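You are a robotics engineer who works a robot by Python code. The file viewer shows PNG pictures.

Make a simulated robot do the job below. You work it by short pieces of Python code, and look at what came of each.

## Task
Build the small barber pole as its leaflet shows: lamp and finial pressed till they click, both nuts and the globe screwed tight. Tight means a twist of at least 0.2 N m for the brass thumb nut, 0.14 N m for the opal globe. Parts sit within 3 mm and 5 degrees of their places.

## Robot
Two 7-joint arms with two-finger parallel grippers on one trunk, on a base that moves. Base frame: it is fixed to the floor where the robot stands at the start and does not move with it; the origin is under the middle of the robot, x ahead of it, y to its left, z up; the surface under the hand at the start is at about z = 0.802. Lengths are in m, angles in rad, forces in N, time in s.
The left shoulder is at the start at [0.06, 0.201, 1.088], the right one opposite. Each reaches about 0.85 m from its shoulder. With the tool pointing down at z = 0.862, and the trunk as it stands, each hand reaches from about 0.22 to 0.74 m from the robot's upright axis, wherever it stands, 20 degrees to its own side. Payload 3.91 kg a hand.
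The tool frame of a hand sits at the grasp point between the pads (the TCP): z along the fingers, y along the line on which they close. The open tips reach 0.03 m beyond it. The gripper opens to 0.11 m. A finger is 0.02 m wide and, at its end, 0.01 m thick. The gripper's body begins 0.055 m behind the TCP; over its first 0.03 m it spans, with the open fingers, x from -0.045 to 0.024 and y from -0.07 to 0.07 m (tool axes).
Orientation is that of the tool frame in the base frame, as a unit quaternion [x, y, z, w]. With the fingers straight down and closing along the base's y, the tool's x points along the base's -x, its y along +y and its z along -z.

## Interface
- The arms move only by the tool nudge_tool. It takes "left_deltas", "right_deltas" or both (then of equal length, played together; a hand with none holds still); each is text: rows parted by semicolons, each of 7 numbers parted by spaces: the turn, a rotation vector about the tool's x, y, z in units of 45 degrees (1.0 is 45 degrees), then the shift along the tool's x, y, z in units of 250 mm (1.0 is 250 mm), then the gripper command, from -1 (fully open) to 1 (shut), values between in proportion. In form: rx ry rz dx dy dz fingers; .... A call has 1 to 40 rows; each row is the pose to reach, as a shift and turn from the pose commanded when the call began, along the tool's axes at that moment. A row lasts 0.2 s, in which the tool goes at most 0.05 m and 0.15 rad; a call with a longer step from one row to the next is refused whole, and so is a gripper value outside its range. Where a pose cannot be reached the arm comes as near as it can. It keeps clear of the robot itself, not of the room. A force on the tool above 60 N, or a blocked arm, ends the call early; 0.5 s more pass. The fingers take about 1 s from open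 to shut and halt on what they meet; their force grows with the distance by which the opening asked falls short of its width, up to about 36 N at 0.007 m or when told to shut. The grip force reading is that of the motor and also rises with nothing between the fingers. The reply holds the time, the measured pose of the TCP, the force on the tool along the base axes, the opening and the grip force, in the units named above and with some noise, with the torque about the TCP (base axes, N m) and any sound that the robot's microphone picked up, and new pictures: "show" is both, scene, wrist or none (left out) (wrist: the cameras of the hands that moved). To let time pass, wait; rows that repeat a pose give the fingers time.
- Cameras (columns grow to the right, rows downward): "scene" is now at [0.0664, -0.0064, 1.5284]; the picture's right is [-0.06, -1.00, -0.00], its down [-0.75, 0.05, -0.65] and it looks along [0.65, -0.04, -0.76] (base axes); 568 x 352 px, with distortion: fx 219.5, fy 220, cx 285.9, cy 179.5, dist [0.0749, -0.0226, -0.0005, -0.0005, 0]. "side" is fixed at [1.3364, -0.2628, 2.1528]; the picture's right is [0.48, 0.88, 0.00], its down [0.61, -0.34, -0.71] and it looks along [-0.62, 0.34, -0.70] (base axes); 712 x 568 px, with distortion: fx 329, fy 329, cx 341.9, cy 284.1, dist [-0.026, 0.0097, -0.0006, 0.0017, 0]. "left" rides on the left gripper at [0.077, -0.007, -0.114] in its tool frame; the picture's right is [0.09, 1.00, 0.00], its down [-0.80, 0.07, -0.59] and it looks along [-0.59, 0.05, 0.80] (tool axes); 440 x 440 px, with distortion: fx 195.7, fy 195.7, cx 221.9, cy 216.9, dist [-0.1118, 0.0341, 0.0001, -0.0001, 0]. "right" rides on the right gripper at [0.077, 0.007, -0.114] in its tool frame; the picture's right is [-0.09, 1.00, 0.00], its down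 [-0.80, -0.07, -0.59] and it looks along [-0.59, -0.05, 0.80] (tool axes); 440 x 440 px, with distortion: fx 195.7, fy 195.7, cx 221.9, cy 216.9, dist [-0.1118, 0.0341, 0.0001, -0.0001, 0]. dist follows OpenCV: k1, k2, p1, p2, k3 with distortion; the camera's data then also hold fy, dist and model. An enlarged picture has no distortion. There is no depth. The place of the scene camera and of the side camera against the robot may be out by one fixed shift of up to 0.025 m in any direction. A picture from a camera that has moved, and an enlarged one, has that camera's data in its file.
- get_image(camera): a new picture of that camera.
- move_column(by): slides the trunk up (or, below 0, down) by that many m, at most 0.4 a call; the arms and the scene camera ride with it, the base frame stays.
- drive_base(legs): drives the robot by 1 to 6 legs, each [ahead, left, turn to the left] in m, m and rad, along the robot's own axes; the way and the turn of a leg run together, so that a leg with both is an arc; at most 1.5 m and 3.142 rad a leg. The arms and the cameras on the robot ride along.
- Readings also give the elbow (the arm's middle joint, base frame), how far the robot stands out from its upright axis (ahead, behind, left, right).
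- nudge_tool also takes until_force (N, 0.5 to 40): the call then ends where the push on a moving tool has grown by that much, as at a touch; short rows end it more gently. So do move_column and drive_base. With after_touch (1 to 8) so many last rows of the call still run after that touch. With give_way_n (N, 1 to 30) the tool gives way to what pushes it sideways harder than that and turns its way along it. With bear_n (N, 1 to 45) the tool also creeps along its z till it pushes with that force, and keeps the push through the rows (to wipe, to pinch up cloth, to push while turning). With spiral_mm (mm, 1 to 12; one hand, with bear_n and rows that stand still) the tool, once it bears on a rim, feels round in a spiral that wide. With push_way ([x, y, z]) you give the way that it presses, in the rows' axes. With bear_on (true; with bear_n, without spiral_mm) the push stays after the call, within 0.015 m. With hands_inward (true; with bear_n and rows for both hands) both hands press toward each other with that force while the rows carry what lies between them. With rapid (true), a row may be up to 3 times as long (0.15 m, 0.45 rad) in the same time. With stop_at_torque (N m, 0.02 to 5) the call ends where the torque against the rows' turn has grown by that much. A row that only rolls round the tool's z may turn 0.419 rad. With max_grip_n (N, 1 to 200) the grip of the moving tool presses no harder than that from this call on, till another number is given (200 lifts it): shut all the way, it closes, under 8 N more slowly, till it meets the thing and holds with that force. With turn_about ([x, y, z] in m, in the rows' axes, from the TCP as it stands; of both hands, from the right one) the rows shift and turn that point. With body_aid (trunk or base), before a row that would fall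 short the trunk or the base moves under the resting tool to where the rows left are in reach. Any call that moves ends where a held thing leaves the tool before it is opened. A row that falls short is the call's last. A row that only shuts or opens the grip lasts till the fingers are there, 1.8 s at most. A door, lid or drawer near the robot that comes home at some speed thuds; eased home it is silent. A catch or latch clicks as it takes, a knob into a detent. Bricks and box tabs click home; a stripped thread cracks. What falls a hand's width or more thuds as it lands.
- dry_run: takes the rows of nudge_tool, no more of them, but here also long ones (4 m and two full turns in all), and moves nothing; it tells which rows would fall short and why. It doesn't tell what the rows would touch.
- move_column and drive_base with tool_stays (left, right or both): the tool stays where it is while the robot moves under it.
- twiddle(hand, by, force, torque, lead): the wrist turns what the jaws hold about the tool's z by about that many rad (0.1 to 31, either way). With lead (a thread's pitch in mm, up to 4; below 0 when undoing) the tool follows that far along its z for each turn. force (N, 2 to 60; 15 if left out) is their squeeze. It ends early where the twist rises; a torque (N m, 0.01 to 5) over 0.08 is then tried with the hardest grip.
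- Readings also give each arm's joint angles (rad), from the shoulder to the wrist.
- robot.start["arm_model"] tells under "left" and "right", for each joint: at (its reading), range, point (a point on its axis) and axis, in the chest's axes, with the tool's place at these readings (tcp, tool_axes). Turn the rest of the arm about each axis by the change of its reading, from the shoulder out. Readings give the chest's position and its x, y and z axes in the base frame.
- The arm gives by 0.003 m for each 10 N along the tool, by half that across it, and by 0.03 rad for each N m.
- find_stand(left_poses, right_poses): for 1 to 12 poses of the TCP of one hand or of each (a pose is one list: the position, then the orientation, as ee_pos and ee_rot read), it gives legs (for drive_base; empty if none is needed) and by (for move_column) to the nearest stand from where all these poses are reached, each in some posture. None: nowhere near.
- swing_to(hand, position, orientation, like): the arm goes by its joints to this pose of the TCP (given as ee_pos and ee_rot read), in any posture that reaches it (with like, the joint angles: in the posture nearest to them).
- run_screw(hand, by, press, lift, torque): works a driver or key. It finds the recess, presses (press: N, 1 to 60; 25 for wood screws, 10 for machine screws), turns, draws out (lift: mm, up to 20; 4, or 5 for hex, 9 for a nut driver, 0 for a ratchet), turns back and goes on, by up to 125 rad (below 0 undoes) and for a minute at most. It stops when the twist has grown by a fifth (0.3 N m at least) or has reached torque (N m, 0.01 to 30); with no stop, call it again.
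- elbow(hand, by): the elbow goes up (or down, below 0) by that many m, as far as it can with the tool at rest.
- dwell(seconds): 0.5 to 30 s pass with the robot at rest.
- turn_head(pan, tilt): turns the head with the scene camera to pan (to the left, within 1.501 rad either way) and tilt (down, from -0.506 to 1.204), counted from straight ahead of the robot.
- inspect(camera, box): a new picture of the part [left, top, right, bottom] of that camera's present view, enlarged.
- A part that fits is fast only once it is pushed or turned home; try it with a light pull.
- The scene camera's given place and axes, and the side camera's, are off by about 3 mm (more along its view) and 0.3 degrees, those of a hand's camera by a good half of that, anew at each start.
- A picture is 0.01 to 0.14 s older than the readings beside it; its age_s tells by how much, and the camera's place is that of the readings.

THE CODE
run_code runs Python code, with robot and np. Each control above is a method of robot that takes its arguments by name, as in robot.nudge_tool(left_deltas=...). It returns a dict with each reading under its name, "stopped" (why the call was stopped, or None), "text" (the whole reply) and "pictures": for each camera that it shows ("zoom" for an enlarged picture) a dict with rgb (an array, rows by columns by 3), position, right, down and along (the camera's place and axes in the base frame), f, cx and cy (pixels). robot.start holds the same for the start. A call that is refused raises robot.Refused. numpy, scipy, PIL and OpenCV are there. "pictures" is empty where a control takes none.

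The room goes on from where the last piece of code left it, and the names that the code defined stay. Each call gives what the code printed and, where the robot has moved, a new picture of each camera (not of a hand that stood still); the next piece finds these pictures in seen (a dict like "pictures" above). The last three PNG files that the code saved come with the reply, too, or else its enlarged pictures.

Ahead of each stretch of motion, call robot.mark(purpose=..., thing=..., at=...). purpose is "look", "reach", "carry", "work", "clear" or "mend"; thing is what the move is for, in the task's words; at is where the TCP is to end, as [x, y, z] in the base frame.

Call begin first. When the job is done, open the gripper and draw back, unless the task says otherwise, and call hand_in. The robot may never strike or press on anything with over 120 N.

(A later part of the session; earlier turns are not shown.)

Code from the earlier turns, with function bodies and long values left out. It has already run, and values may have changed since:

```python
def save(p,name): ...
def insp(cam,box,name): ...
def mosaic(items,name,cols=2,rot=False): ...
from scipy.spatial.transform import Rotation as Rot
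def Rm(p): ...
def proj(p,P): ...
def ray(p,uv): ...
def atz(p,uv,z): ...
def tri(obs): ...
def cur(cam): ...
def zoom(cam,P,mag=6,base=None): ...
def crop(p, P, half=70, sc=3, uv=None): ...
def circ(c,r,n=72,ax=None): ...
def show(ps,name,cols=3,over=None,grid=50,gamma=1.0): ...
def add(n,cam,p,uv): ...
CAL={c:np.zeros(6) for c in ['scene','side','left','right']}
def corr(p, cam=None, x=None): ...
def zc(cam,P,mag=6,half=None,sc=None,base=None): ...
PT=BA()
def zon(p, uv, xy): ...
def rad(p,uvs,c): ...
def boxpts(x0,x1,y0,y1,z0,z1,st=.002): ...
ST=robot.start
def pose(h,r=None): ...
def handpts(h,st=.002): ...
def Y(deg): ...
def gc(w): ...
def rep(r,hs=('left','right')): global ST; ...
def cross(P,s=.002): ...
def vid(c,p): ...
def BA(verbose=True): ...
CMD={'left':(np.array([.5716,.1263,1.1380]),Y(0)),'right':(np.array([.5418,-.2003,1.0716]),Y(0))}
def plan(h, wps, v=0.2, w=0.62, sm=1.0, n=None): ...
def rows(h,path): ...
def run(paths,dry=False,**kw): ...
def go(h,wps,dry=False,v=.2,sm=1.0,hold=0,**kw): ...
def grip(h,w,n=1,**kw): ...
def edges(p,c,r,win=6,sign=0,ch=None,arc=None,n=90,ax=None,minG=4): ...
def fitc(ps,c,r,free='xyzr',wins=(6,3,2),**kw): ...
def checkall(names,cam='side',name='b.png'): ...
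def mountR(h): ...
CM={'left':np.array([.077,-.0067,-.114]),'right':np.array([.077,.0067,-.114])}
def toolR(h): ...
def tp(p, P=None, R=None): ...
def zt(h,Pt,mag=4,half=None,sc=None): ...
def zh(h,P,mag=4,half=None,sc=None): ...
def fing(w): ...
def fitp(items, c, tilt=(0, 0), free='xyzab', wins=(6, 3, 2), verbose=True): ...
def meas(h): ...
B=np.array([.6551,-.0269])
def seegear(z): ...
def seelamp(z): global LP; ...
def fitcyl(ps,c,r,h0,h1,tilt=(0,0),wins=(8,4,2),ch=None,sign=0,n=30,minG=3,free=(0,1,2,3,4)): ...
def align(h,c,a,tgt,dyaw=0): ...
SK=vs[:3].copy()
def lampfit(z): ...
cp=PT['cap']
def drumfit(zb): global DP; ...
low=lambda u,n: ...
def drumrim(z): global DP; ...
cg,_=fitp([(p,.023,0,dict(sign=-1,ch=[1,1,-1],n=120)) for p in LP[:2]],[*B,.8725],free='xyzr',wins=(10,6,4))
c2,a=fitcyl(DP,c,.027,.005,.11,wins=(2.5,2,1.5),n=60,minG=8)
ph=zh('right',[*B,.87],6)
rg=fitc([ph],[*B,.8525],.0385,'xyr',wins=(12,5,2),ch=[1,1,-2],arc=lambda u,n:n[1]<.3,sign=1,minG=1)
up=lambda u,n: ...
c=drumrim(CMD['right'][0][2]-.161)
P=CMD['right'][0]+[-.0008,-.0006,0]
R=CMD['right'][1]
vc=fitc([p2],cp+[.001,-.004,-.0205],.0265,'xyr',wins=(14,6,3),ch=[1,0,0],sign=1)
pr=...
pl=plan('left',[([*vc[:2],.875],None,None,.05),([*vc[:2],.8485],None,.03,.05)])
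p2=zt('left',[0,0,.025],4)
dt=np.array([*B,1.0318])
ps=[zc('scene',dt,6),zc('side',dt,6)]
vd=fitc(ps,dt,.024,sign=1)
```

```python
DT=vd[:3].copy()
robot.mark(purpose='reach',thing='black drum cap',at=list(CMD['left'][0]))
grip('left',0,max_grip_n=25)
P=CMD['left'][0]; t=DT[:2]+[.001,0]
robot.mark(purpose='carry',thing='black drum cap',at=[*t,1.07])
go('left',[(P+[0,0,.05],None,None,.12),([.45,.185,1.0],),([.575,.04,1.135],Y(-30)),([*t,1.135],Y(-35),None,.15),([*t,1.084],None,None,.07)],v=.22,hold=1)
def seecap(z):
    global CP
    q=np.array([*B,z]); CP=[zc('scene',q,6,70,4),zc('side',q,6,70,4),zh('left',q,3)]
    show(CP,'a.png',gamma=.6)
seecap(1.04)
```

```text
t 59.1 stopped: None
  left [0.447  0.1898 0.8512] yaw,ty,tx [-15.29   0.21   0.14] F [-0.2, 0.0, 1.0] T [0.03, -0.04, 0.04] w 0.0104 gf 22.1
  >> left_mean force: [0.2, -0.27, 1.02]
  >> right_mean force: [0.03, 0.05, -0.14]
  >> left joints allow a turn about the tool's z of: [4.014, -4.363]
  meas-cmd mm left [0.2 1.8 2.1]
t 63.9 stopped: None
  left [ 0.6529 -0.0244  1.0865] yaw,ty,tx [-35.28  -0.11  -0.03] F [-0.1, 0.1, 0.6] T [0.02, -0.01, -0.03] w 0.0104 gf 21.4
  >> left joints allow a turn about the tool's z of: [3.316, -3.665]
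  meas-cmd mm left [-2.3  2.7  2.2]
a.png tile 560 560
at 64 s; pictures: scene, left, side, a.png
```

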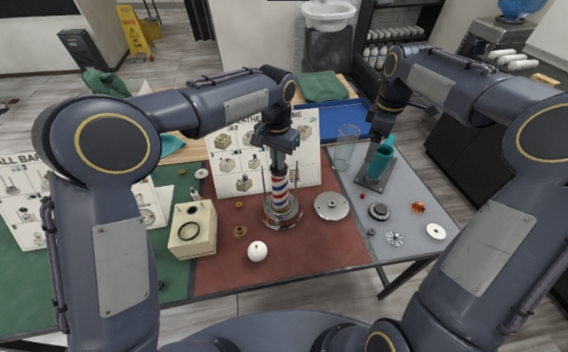

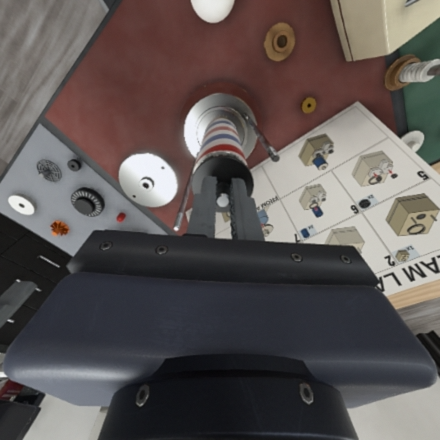

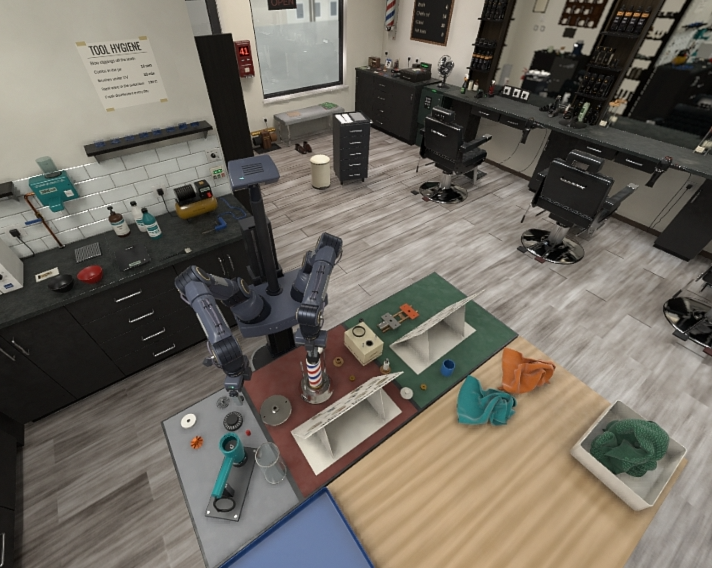

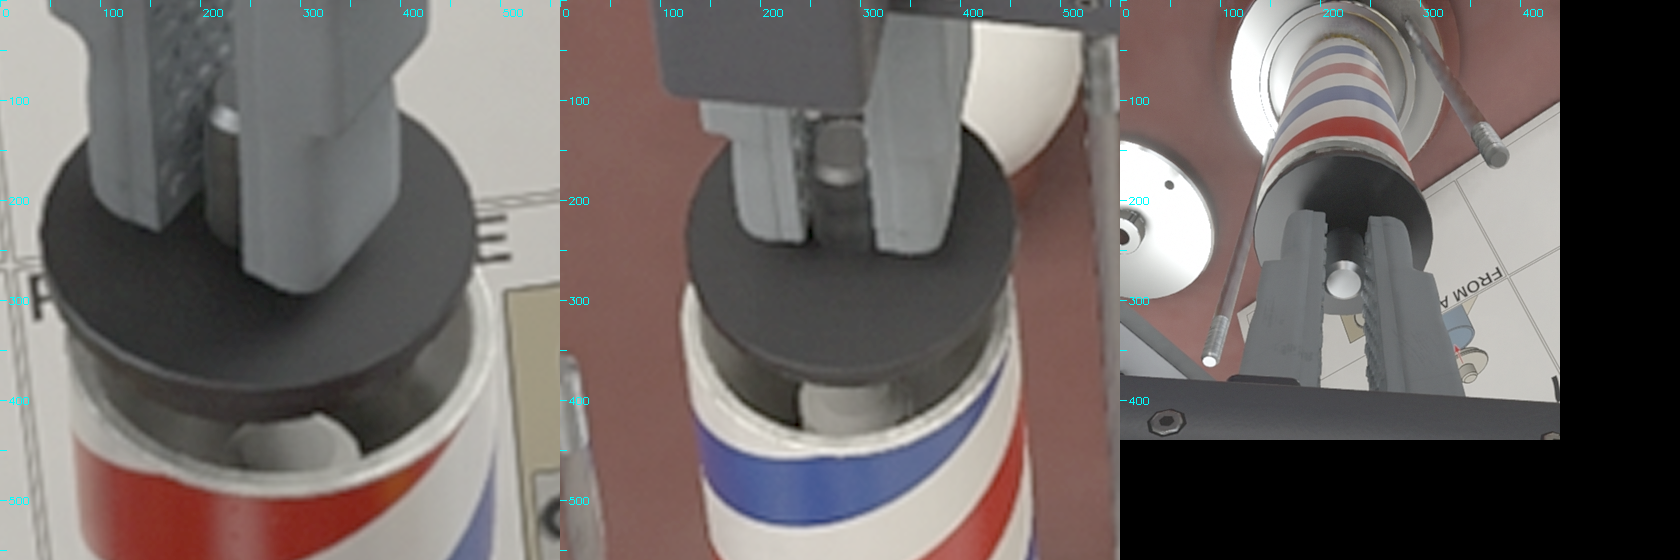

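```python
c0,e=tri([(CP[0],(259,232)),(CP[1],(292,238))]); print(c0,e)
lr=lambda u,n: abs(n[0])>.75 and n[1]<.1
c,_=fitp([(p,.0268,0,dict(sign=1,arc=lr,n=240,minG=3)) for p in CP]+[(p,.0268,0,dict(sign=0,arc=lambda u,n:n[1]>.6,n=120,minG=.5)) for p in CP],c0,free='xyzr',wins=(8,5,3)); print((c-DT)*1000)
print(tri([(CP[0],(254,100)),(CP[1],(282,148))]))
show(CP[:2],'a.png',over=[circ(c,.0268,144),circ(DT,.0241),circ(c+[0,0,.02],.006),circ(c-[0,0,.012],.023)],gamma=.6)
```

```text
[ 0.6544 -0.0241  1.0496] [0.1, 0.1]
  pose [ 0.6553 -0.0239  1.0496] tilt deg [0. 0.] dr 0.0003 res 0.13 [49, 11, 25, 40, 35, 15]
[ 0.3159  2.3953 18.3173]
(array([ 0.6531, -0.0239,  1.0736]), [0.1, 0.1])
a.png tile 560 560
at 64 s; pictures: a.png
```

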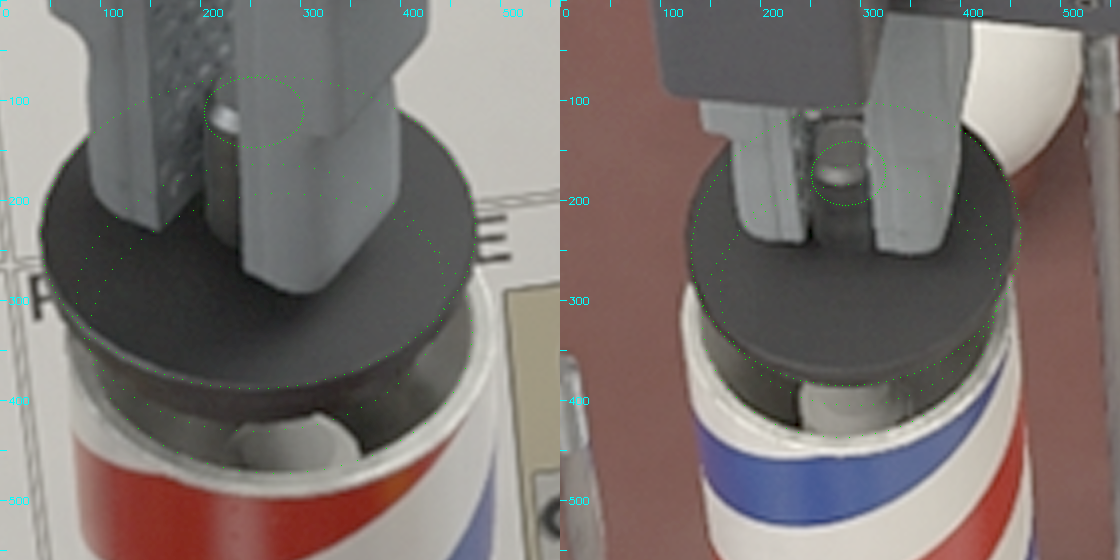

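```python
P=CMD['left'][0]+[.001,-.0019,-.002]
go('left',[(P,None,None,.01),(P-[0,0,.021],)],v=.013,until_force=3)
seecap(1.04)
```

```text
t 66.4 stopped: stopped in row 10 (left hand): the force on the tool changed by as much as was asked; the commanded pose now lies on the row's line, as far along as the tool got
  left [ 0.6543 -0.0267  1.071 ] yaw,ty,tx [-35.28  -0.03   0.11] F [0.1, -0.8, -0.4] T [0.02, 0.0, 0.0] w 0.0104 gf 21.1
  >> left joints allow a turn about the tool's z of: [3.316, -3.665]
  >> stopped in row 10 (left hand): the force on the tool changed by as much as was asked; the commanded pose now lies on the row's line, as far along as the tool got
  resync left [ 0.6547 -0.0257  1.0709]
a.png tile 560 560
at 66 s; pictures: scene, left, side, a.png
```

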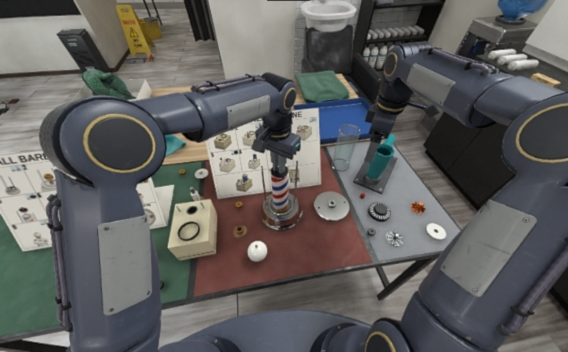

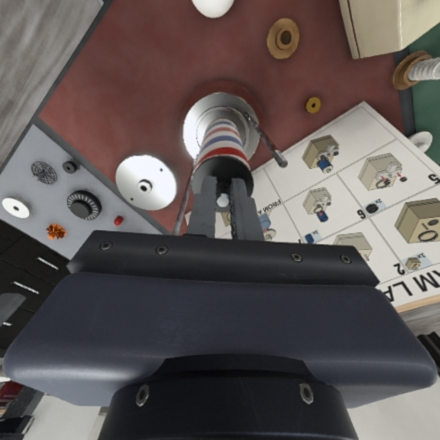

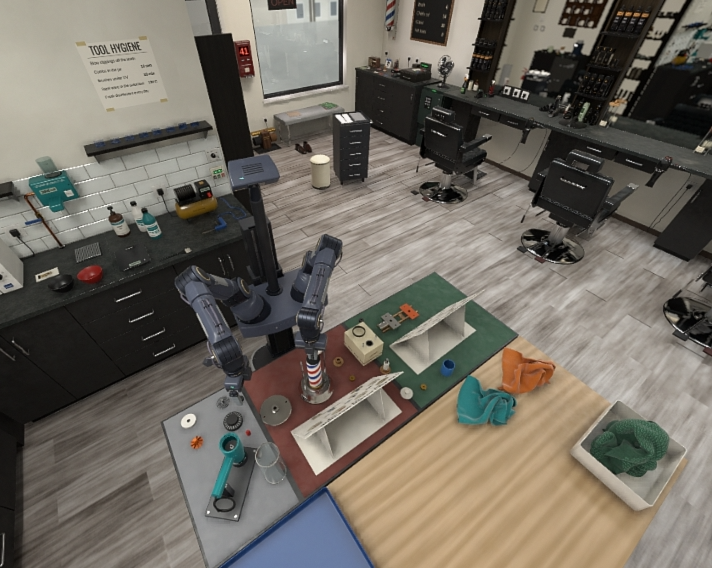

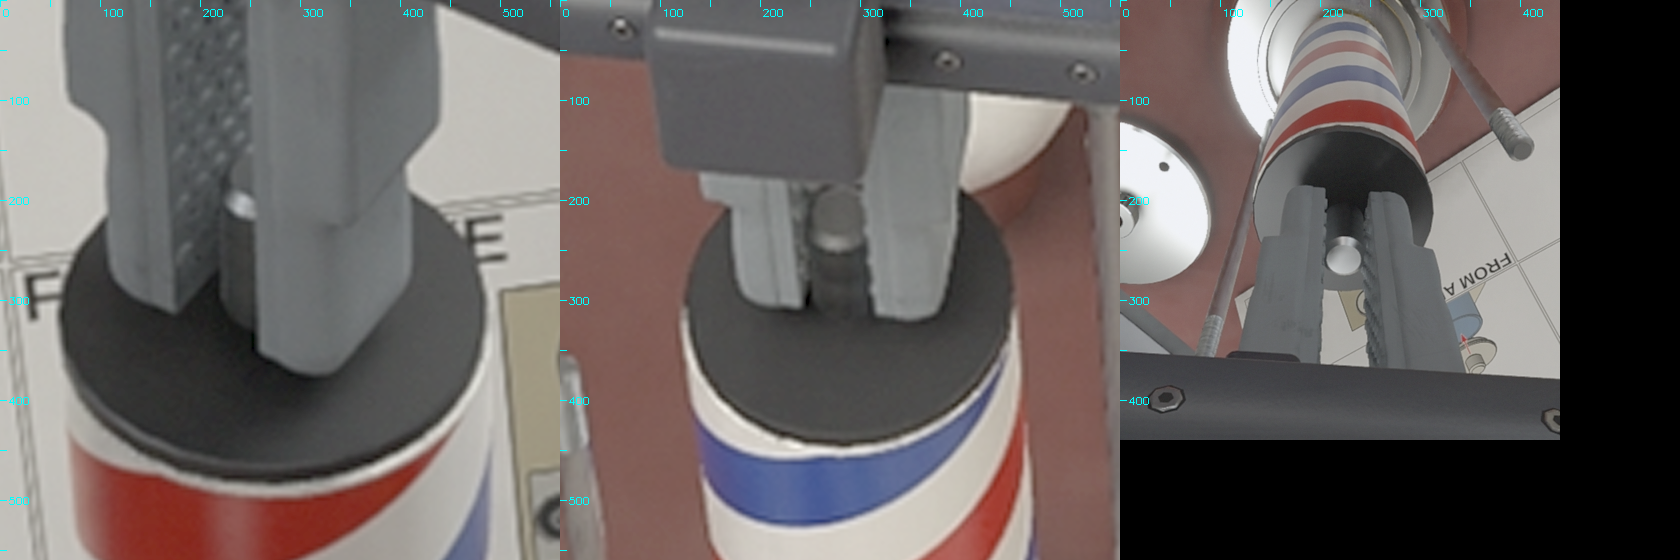

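```python
P=CMD['left'][0]
robot.mark(purpose='clear',thing='black drum cap',at=[.58,.16,1.11])
grip('left',.03)
go('left',[([*P[:2],1.12],None,None,.1),([.63,.04,1.13],),([.585,.16,1.11],Y(-20),.05)])
pin=np.array([*B,1.058]); ps=[zc('scene',pin,6,55,4),zc('side',pin,6,55,4)]
ch=[zc('side',[.30,0,.9],5),zc('scene',[.30,0,.93],1.6)]
show(ps+ch,'a.png',2,over=[circ(pin,.005)],gamma=.6)
```

```text
t 67.1 stopped: None
  left [ 0.6545 -0.0266  1.0712] yaw,ty,tx [-35.28   0.    -0.  ] F [-0.3, 0.4, -0.1] T [-0.01, 0.0, 0.0] w 0.0298 gf 0.0
  >> left_mean force: [0.1, -0.39, -0.1]
  >> right_mean force: [0.24, 0.09, -0.03]
  >> left joints allow a turn about the tool's z of: [3.316, -3.665]
  meas-cmd mm left [0.2 0.1 0.3]
t 70.2 stopped: None
  left [0.5862 0.159  1.1092] yaw,ty,tx [-19.92  -0.09  -0.13] F [-0.4, -0.2, -0.3] T [0.0, 0.02, 0.0] w 0.0497 gf 0.3
  >> left joints allow a turn about the tool's z of: [3.316, -3.142]
  meas-cmd mm left [ 1.2 -0.9 -0.6]
a.png tile 712 571
at 70 s; pictures: scene, left, side, a.png
```

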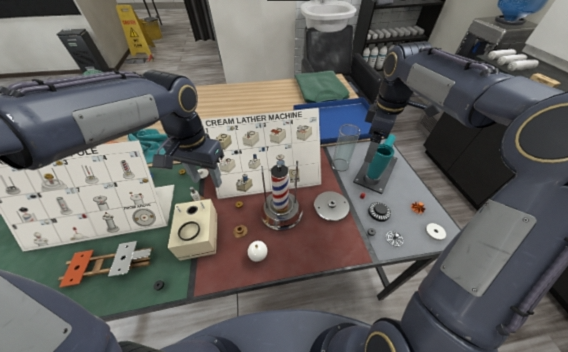

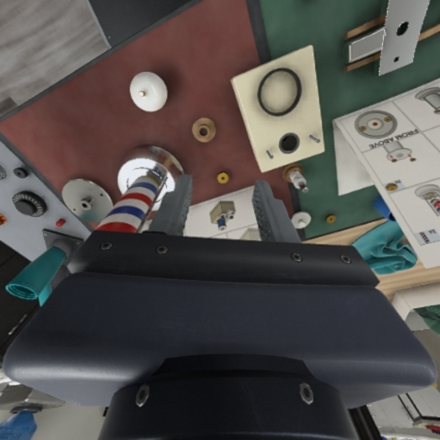

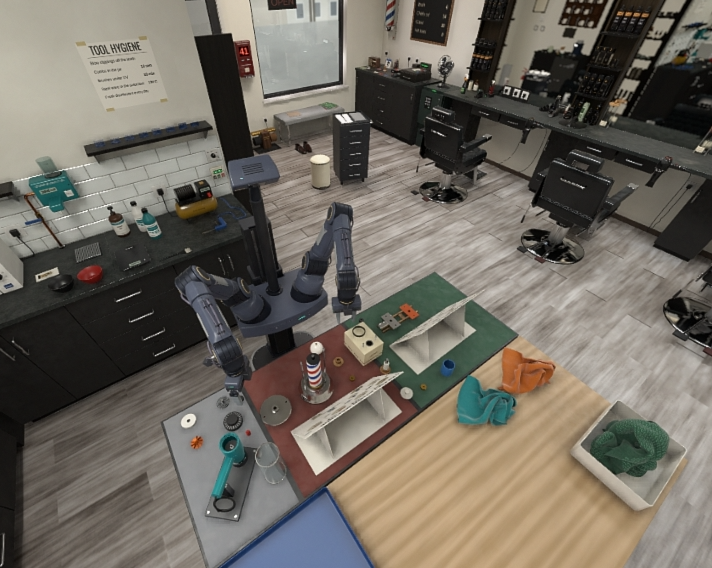

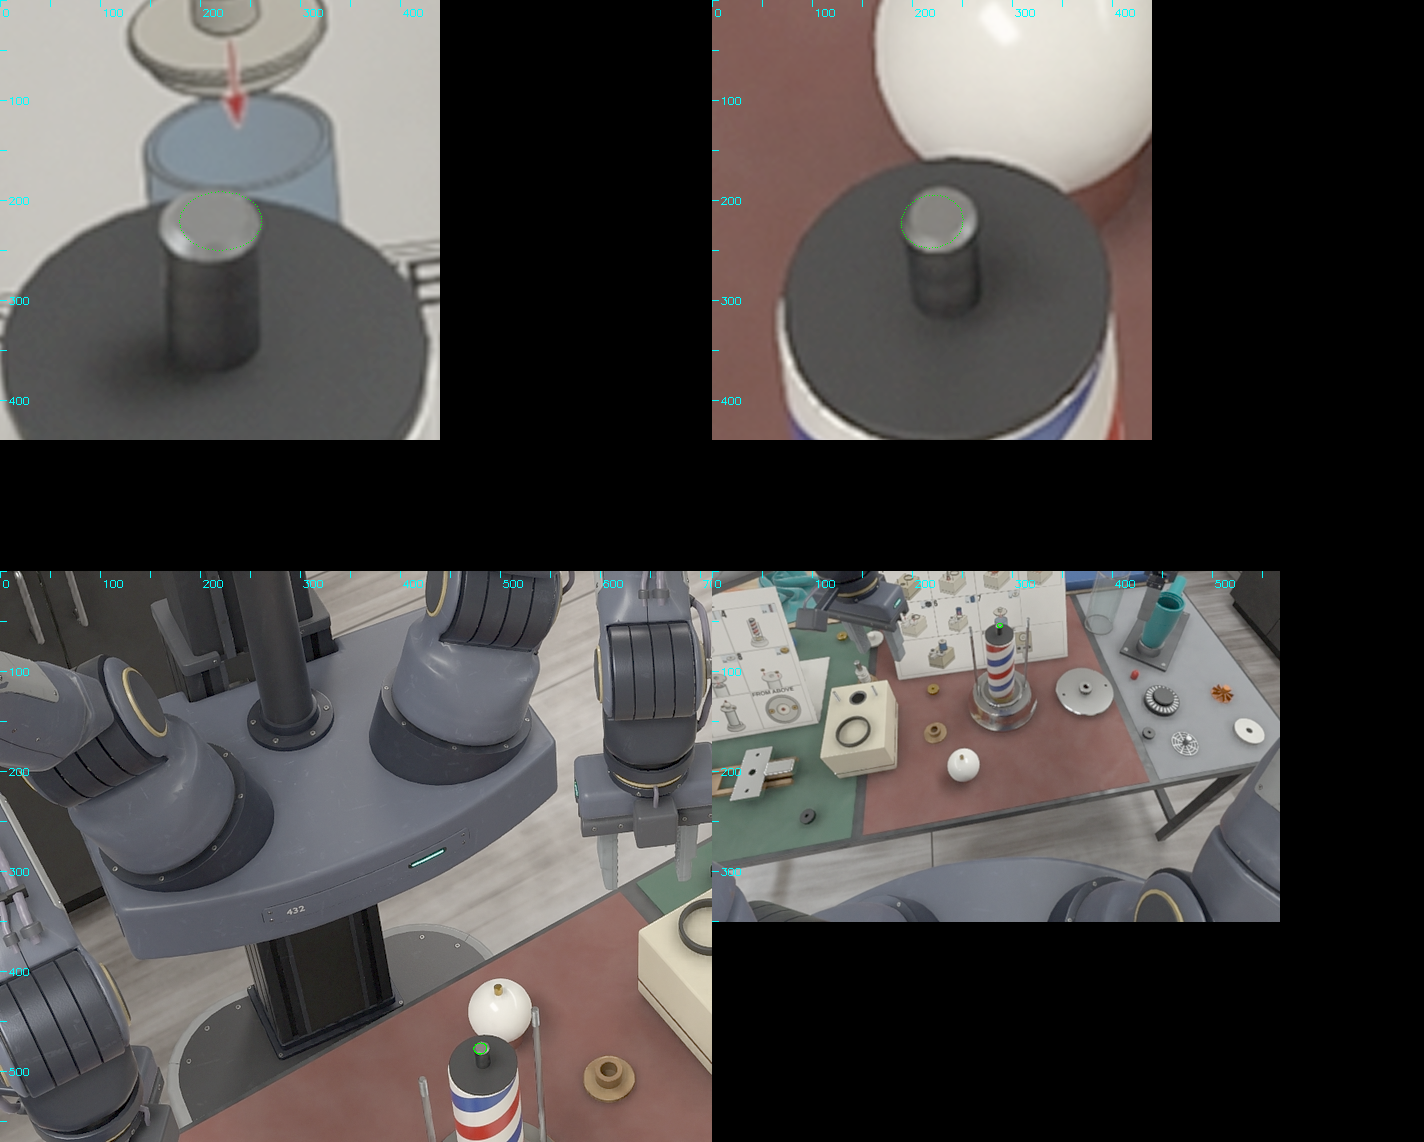

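```python
PIN,e=tri([(ps[0],(211.5,221)),(ps[1],(229.5,216))]); print('pin',PIN,e)
cpos=np.array(ST['chest position']); print(cpos,ST['robot x, y, heading'],ST['trunk travel left (down, up)'])
for z in (.90,.92,.94):
    X=atz(ch[1],(281,285),z); print(z,X-cpos*[1,1,0],proj(ch[0],X))
for z in (.92,):
    for uv in [(122,335),(250,322),(372,280),(470,235),(553,170)]: print(uv,atz(ch[0],uv,z)-cpos*[1,1,0])
X=atz(ch[0],(372,280),.92); print('bottom',zon(ch[0],(378,332),X))
AM=robot.start['arm_model']
def fk(h,q,cp=None,hd=0):
    m=AM[h]; pts=np.array(m['point']+[m['tcp']],float); ax=np.array(m['axis'],float); R=Rot.from_matrix(np.array(m['tool_axes']).T)
    for i in range(7):
        r=Rot.from_rotvec(ax[i]/np.linalg.norm(ax[i])*(q[i]-m['at'][i]))
        pts[i+1:]=pts[i]+r.apply(pts[i+1:]-pts[i]); R=r*R
        if i<6: ax[i+1:]=r.apply(ax[i+1:])
    H=Rot.from_euler('z',hd)
    return H.apply(pts)+(np.array(ST['chest position']) if cp is None else cp),H*R
for h in('left','right'):
    pts,R=fk(h,ST[h+'_joint angles']); print(h,ST[h+'_joint angles'],pts[-1],ST[h+'_ee_pos'],'elbow',pts[3],'sh',pts[1],'wr',pts[5])
print(robot.find_stand(left_poses=[[.884,.386,.836]+list(Y(30).as_quat())])['text'])
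print(robot.find_stand(right_poses=[[.889,-.308,.985]+list(Y(58).as_quat()),[.889,-.308,1.03]+list(Y(58).as_quat()),[.655,-.027,1.27]+list(Y(58).as_quat())])['text'])
```

```text
pin [ 0.6551 -0.0255  1.058 ] [0.3, 0.3]
[ 0.1451 -0.0002  1.0882] [0.1421, -0.004, -0.003] [-0.531, 0.059]
0.9 [0.1792 0.003  0.9   ] [[372.8956 300.6356]]
0.92 [0.1753 0.0024 0.92  ] [[368.5586 284.9715]]
0.94 [0.1713 0.0019 0.94  ] [[364.1568 269.0732]]
(122, 335) [ 0.1201 -0.2246  0.92  ]
(250, 322) [ 0.1634 -0.1136  0.92  ]
(372, 280) [0.1712 0.0078 0.92  ]
(470, 235) [0.1643 0.1158 0.92  ]
(553, 170) [0.1243 0.2291 0.92  ]
bottom (np.float64(0.8395), 0.0027)
left [-0.278, 0.335, 0.026, 1.63, -0.351, 1.299, 0.072] [0.5852 0.1586 1.1116] [0.5862, 0.159, 1.1092] elbow [0.3098 0.2823 1.3989] sh [0.2034 0.2014 1.0885] wr [0.5847 0.1596 1.3166]
right [0.183, 0.524, 0.25, 1.203, -0.48, 1.454, -0.925] [ 0.6786 -0.301   1.1129] [0.6813, -0.3024, 1.1098] elbow [ 0.3693 -0.3306  1.3532] sh [ 0.2034 -0.2014  1.0886] wr [ 0.6778 -0.3003  1.3179]
legs: [[0.225, 0.0, 0.0]]
by: -0.2
legs: [[0.15, -0.075, 0.0], [0.0, 0.0, 0.262]]
by: 0.0
at 70 s; pictures: scene, side
```

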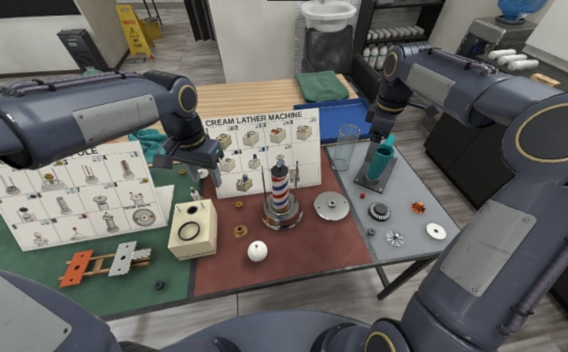

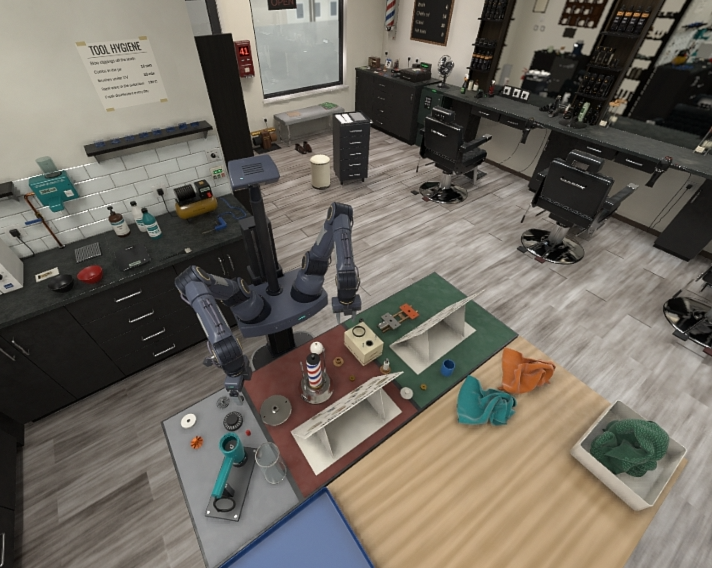

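```python
robot.mark(purpose='reach',thing='glass cylinder',at=[.889,-.308,.985])
s0=cur('scene')['position'].copy()
rep(robot.move_column(by=.05))
r=rep(robot.drive_base(legs=[[.11,-.026,0]])); print(r['robot x, y, heading'],r['chest position'])
ds=cur('scene')['position']-s0; print(ds)
for h in CMD:
    m=meas(h); print(h,m[0]-CMD[h][0]-ds); CMD[h]=m
checkall(['rodL','rodR','gtop','gbot','plate','phL','phR','nut1','nut2','globetop','bnut','wdisc'],'scene','a.png')
checkall(['rodL','rodR','gtop','gbot','plate','phL','phR','nut1','nut2','globetop','bnut','wdisc'],'side','b.png')
```

```text
t 71.4 stopped: None
  left [0.5861 0.1583 1.1575] yaw,ty,tx [-19.92   0.02  -0.11] F [0.0, 0.9, 0.5] T [0.01, 0.03, 0.03] w 0.0497 gf 0.0
  right [ 0.6797 -0.3027  1.1587] yaw,ty,tx [58.51  0.04 -0.16] F [0.0, -0.1, 0.1] T [0.02, -0.02, 0.04] w 0.0997 gf 0.0
t 73.2 stopped: None
  left [0.696  0.1313 1.1585] yaw,ty,tx [-19.92  -0.09  -0.13] F [-0.5, -1.0, 0.4] T [0.0, 0.03, -0.01] w 0.0497 gf 0.0
  right [ 0.7907 -0.3281  1.1591] yaw,ty,tx [58.51  0.04 -0.16] F [-0.8, 1.1, -1.0] T [0.0, 0.03, 0.02] w 0.0997 gf 0.1
[0.2551, -0.0283, 0.005] [0.2536, -0.026, 1.1375]
[ 0.1099 -0.0264  0.0506]
left [ 0.0011 -0.0015 -0.0019]
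right [ 0.0004 -0.002  -0.0011]
a.png tile 240 240
b.png tile 240 240
at 73 s; pictures: scene, right, left, side, a.png, b.png
```

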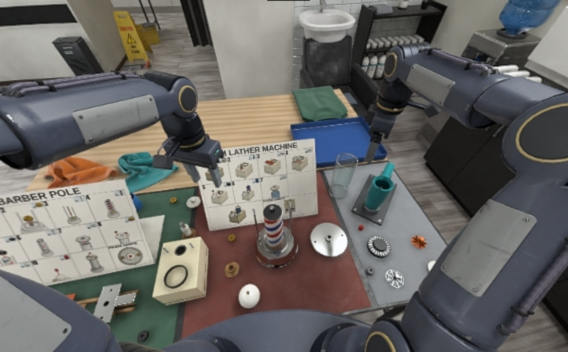

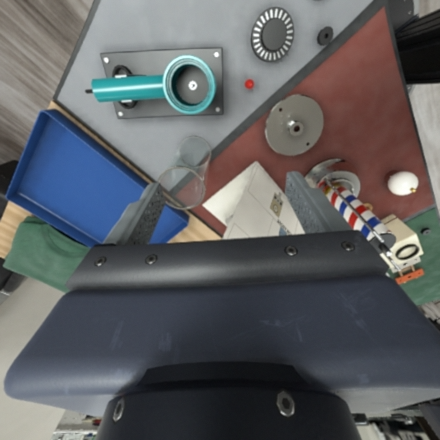

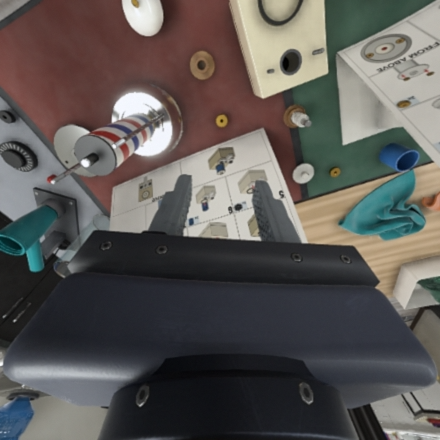

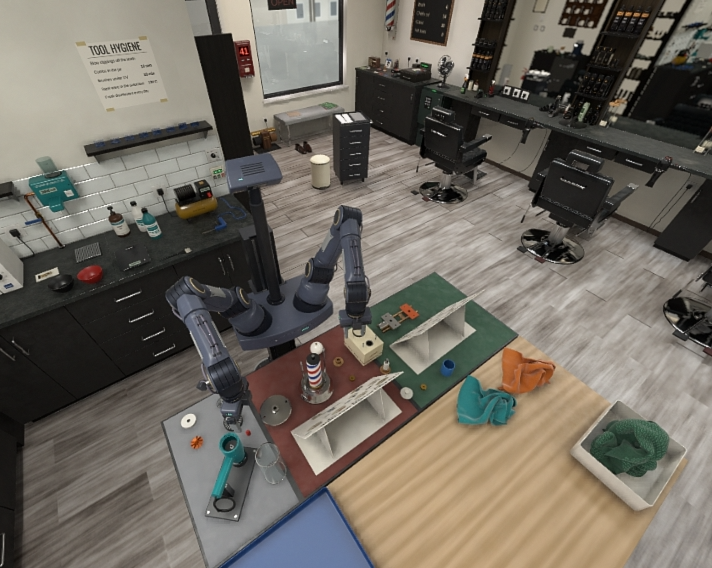

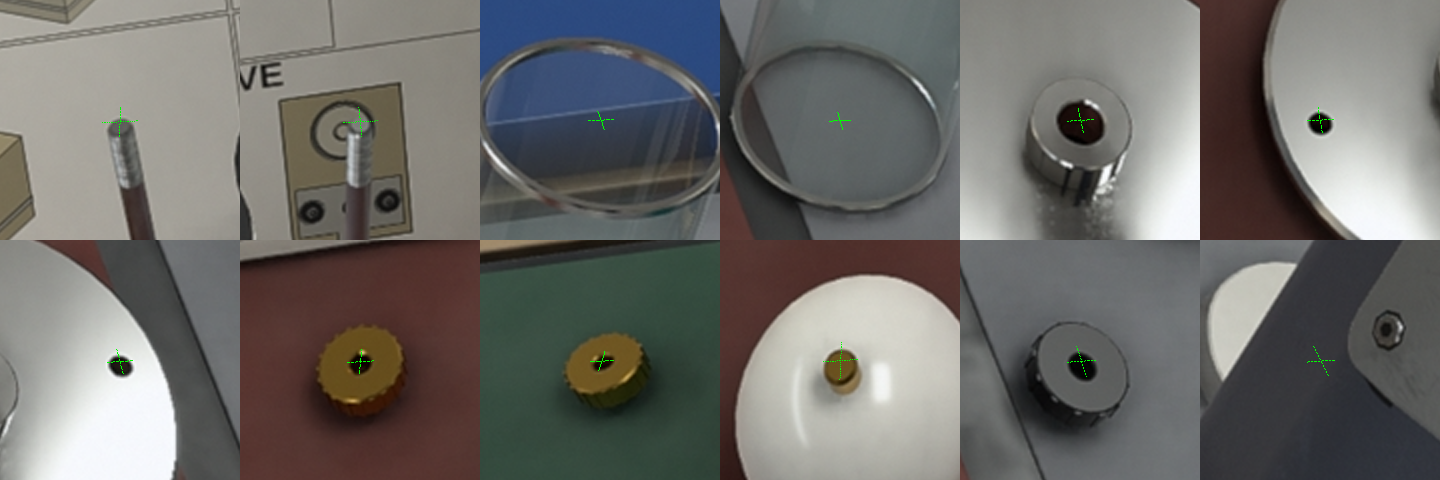

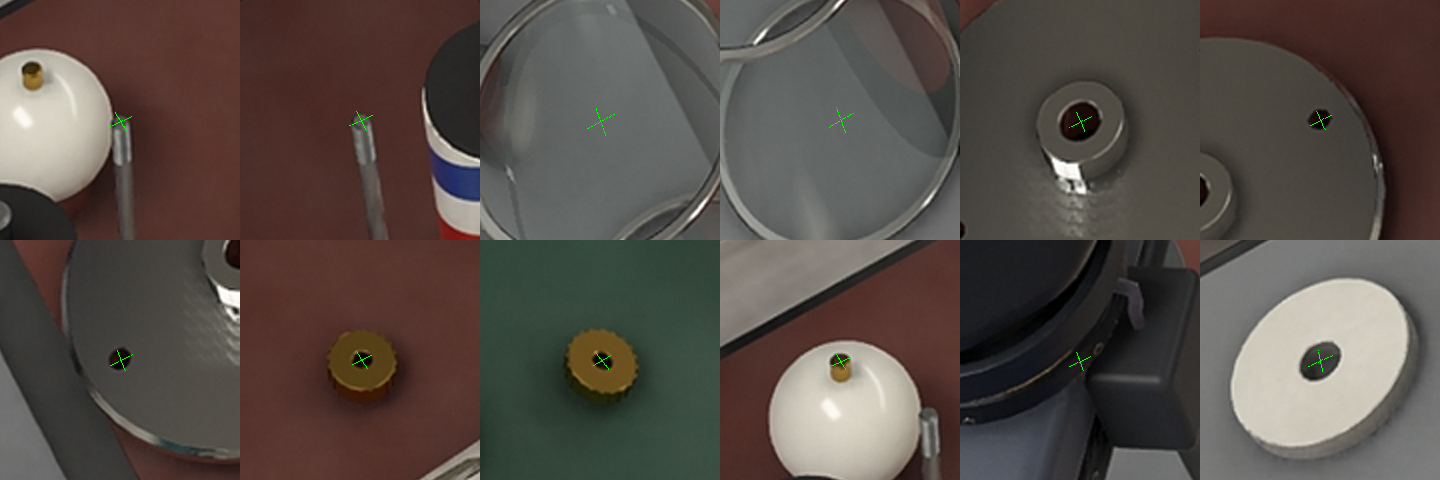

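```python
PT['pin']=PIN
add('pin','scene',ps[0],(211.5,221)); add('pin','side',ps[1],(229.5,216))
L=[(n,'scene') for n in ['rodL','rodR','pin','plate','phL','phR','nut1','nut2','globetop','bnut']]+[(n,'left') for n in ['rodL','rodR','pin','nut1','nut2']]+[(n,'right') for n in ['plate','phL','phR','bnut','globetop']]
T=[zc(c,PT[n],6,50,3) for n,c in L]
show(T,'b.png',5,over={k:[cross(PT[n])] for k,(n,c) in enumerate(L)},gamma=.8)
```

```text
b.png tile 300 300
at 73 s; pictures: b.png
```

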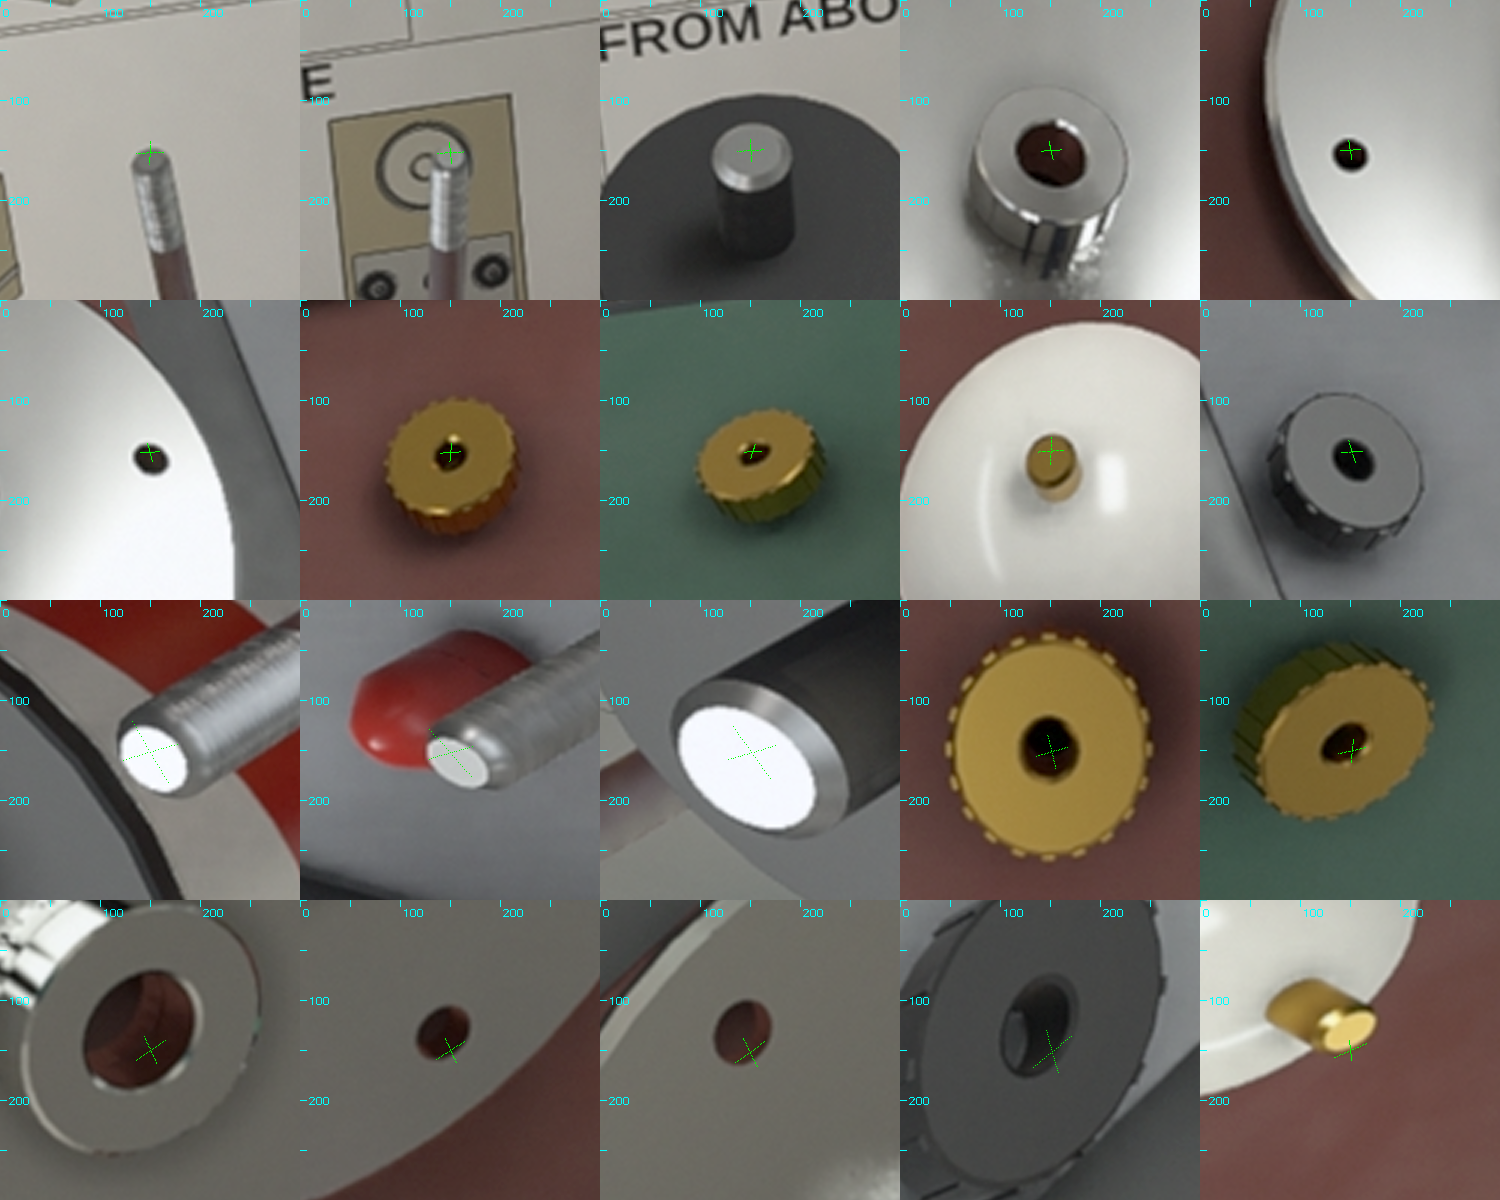

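```python
U=[(150.5,160),(149,160),(151,150),(151,154),(150.5,155),(151,158.5),(150.5,155),(153.5,153),(150,160),(153,159),
(154,159),(158,161),(147,167),(149,145),(145,142.5),(140.5,130),(143.5,133),(142.5,132.5),(139,125),(149,130)]
for (n,c),p,uv in zip(L,T,U): add(n,c,p,uv)
OLD={k:v.copy() for k,v in PT.items()}; OLDCAL={k:v.copy() for k,v in CAL.items()}
PT.update(BA())
print(np.linalg.norm(PT['rodL']-PT['rodR']),(PT['rodL']+PT['rodR'])/2,np.linalg.norm(PT['phL']-PT['phR']))
for h in('left','right'):
    print(h,CAL[h]-OLDCAL[h])
```

```text
scene [-0.0027 -0.0095 -0.0142 -0.0005 -0.0012 -0.0043]
side [-0.0047 -0.0104 -0.0111 -0.0015 -0.0027 -0.0003]
left [-0.0013  0.001  -0.0011  0.0003 -0.0021 -0.0015]
right [ 0.0004  0.0008  0.0021  0.0014  0.0013 -0.0008]
left [ 0.0009  0.0008  0.0004 -0.0004 -0.0001  0.0005]
left [-0.0016 -0.0003 -0.0008 -0.0001  0.0001  0.    ]
left [ 0.      0.     -0.0001  0.0005 -0.0001 -0.0006]
right [-0.0001 -0.0002  0.0006 -0.      0.      0.0001]
right [-0.0003 -0.0004  0.      0.0001 -0.0002  0.0003]
right [ 0.0007  0.0009  0.0003  0.      0.0002 -0.0005]
gear [ 0.5177 -0.2185  0.8246] [0.3, 0.0, 0.3, 0.2, 0.3]
globetop [0.496  0.0543 0.8853] [0.6, 0.0, 0.2, 0.4, 0.1, 0.1, 0.2, 0.1]
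lamptop [0.5882 0.1207 0.9588] [0.2, 0.3, 0.3, 0.1]
cap [0.4494 0.1913 0.8389] [0.1, 0.3, 0.3, 0.3]
bnut [ 0.5524 -0.3341  0.8207] [0.2, 0.0, 0.2, 0.4, 0.2, 0.1, 0.1]
wdisc [ 0.5434 -0.5504  0.8164] [0.1, 0.1, 0.0]
sock [ 0.6563 -0.0276  0.8795] [0.3, 0.1, 0.0, 0.1, 0.1]
drumtop [ 0.5162 -0.1123  0.9732] [0.7, 0.7, 0.5]
rodL [0.6485 0.0237 1.066 ] [0.1, 0.1, 0.4, 0.2, 0.1]
rodR [ 0.6638 -0.0791  1.0658] [0.3, 0.1, 0.4, 0.4, 0.2]
plate [ 0.6691 -0.2209  0.832 ] [0.5, 0.1, 0.1, 0.1, 0.5, 0.1, 0.2]
phR [ 0.6787 -0.272   0.8188] [0.3, 0.2, 0.1, 0.3, 0.1]
phL [ 0.6599 -0.1698  0.8187] [0.1, 0.1, 0.0, 0.1, 0.1]
nut2 [0.8842 0.3829 0.8201] [0.0, 0.1, 0.1, 0.2]
gtop [ 0.8892 -0.3074  0.9931] [0.0, 0.0]
gbot [ 0.8897 -0.3075  0.8061] [0.2, 0.1]
nut1 [0.6969 0.1311 0.8195] [0.1, 0.4, 0.3, 0.1, 0.2, 0.2]
pin [ 0.6564 -0.0265  1.0595] [0.5, 0.3, 0.3, 0.2]
0.10391286622645567 [ 0.6562 -0.0277  1.0659] 0.10396791857083641
left [-0.0016  0.0005  0.0002  0.0029 -0.0014 -0.0019]
right [ 0.0005  0.0011  0.0009  0.0013 -0.0002 -0.0017]
at 73 s; pictures: none, as the robot has not moved
```

```python
for h in('left','right'):
    b=dict(cur(h));b['cam']=h; n=tp(b); o=corr(n,h,OLDCAL[h])
    X=atz(n,proj(o,[0,0,.02])[0],.02); print(h,X); CM[h]=CM[h]-[0,X[1],0]; print(CM[h])
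B=np.array([.6562,-.0277]); SK=np.array([*B,.879])
g=np.array([.8893,-.3074]); YG=Y(58.4)
wp=[([.86,-.312,1.11],YG,.105),([*g,1.04],YG,.105,.12)]
go('right',wp+[([*g,.985],),([*g,1.03],),([.76,-.29,1.2],),([.67,-.15,1.265],),([*B,1.265],),([*B,1.03],)],dry=True)
go('right',wp,v=.17)
p=zh('right',PT['gtop'],2.5)
show([p],'a.png',over=[circ(PT['gtop'],.0385)])
```

```text
left [-0.0012 -0.0013  0.02  ]
[ 0.077  -0.0063 -0.114 ]
right [-0.0017  0.0004  0.02  ]
[ 0.077   0.0052 -0.114 ]
29 rows: every row is in reach
t 75.2 stopped: None
  right [ 0.8897 -0.3062  1.0404] yaw,ty,tx [58.51  0.1  -0.06] F [-0.1, 0.5, 0.5] T [-0.03, -0.08, 0.03] w 0.1034 gf 0.1
  >> right joints allow a turn about the tool's z of: [4.189, -2.094]
  meas-cmd mm right [-0.6  0.3  0.3]
a.png tile 440 440
at 75 s; pictures: scene, right, side, a.png
```

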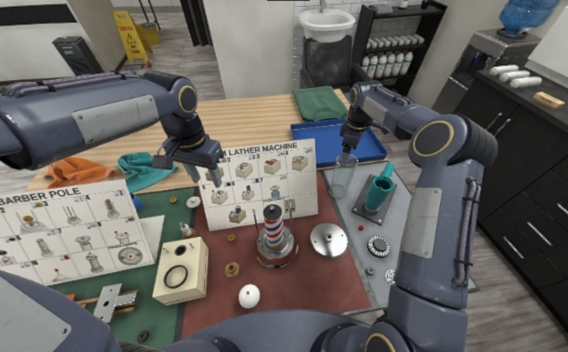

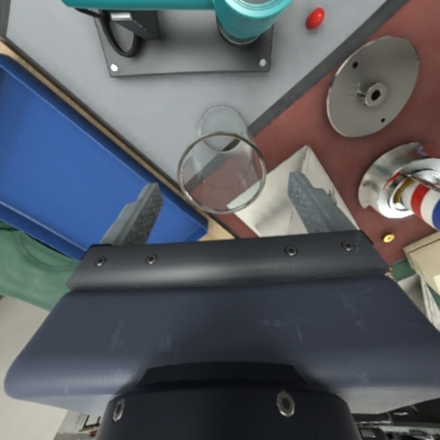

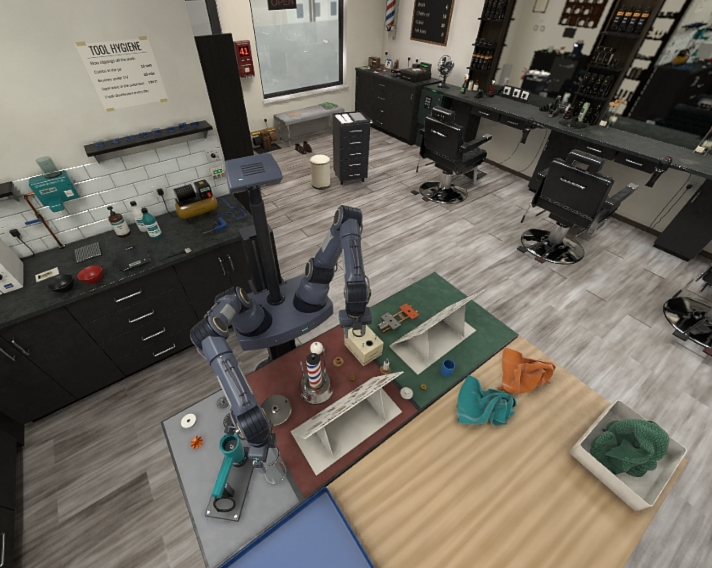

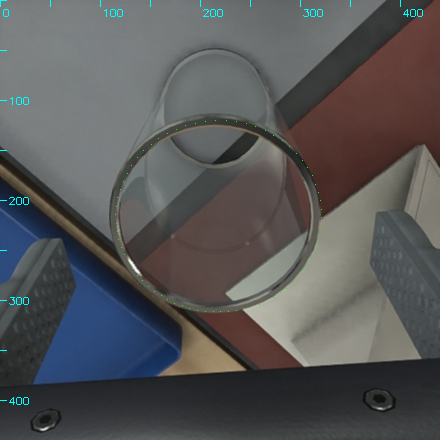

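```python
g=g+[.0009,-.0006]
go('right',[([*g,1.03],),([*g,.985],None,.096)],v=.07)
grip('right',0,max_grip_n=20)
p=zt('right',[0,0,.03],2)
show([p],'a.png',over=[circ([0,0,-.008],.0385),circ([0,0,.179],.0385)])
if .074<ST['right_gripper_width']<.083:
    robot.mark(purpose='carry',thing='glass cylinder',at=[*B,1.035])
    go('right',[([*g,1.025],None,None,.08),([.80,-.297,1.16],),([.70,-.2,1.272],),([*B,1.272],None,None,.14),([*B,1.258],None,None,.05)],v=.17,hold=1)
    GP=[zc('scene',[*B,1.12],3.5),zc('side',[*B,1.14],6),zh('right',[*B,1.08],4),zh('left',[*B,1.08],3)]
    show(GP,'b.png',2,over=[circ([*B,1.079],.0385)])
```

```text
t 76.8 stopped: None
  right [ 0.8913 -0.3078  0.9844] yaw,ty,tx [58.57  0.14 -0.21] F [-0.6, -0.5, -0.4] T [0.01, -0.02, 0.02] w 0.0957 gf 0.1
  >> right joints allow a turn about the tool's z of: [4.363, -2.269]
  meas-cmd mm right [ 1.  -0.2  0. ]
t 78.4 stopped: None
  right [ 0.8906 -0.3085  0.9839] yaw,ty,tx [58.41  0.   -0.  ] F [-0.6, 0.4, 0.4] T [-0.02, 0.01, 0.04] w 0.0775 gf 17.8
  >> left_mean force: [-0.06, -0.08, -0.09]
  >> right_mean force: [0.1, 0.18, -0.14]
  >> right joints allow a turn about the tool's z of: [4.363, -2.269]
  meas-cmd mm right [-0.4 -0.8 -0.6]
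a.png tile 440 440
t 83.3 stopped: None
  right [ 0.6562 -0.0259  1.2572] yaw,ty,tx [58.41  0.04 -0.16] F [0.1, 0.4, -1.6] T [-0.04, -0.01, 0.0] w 0.0775 gf 18.0
  >> right joints allow a turn about the tool's z of: [3.316, -3.142]
  meas-cmd mm right [ 0.1  1.7 -0.2]
b.png tile 712 571
at 83 s; pictures: scene, right, side, a.png, b.png
```

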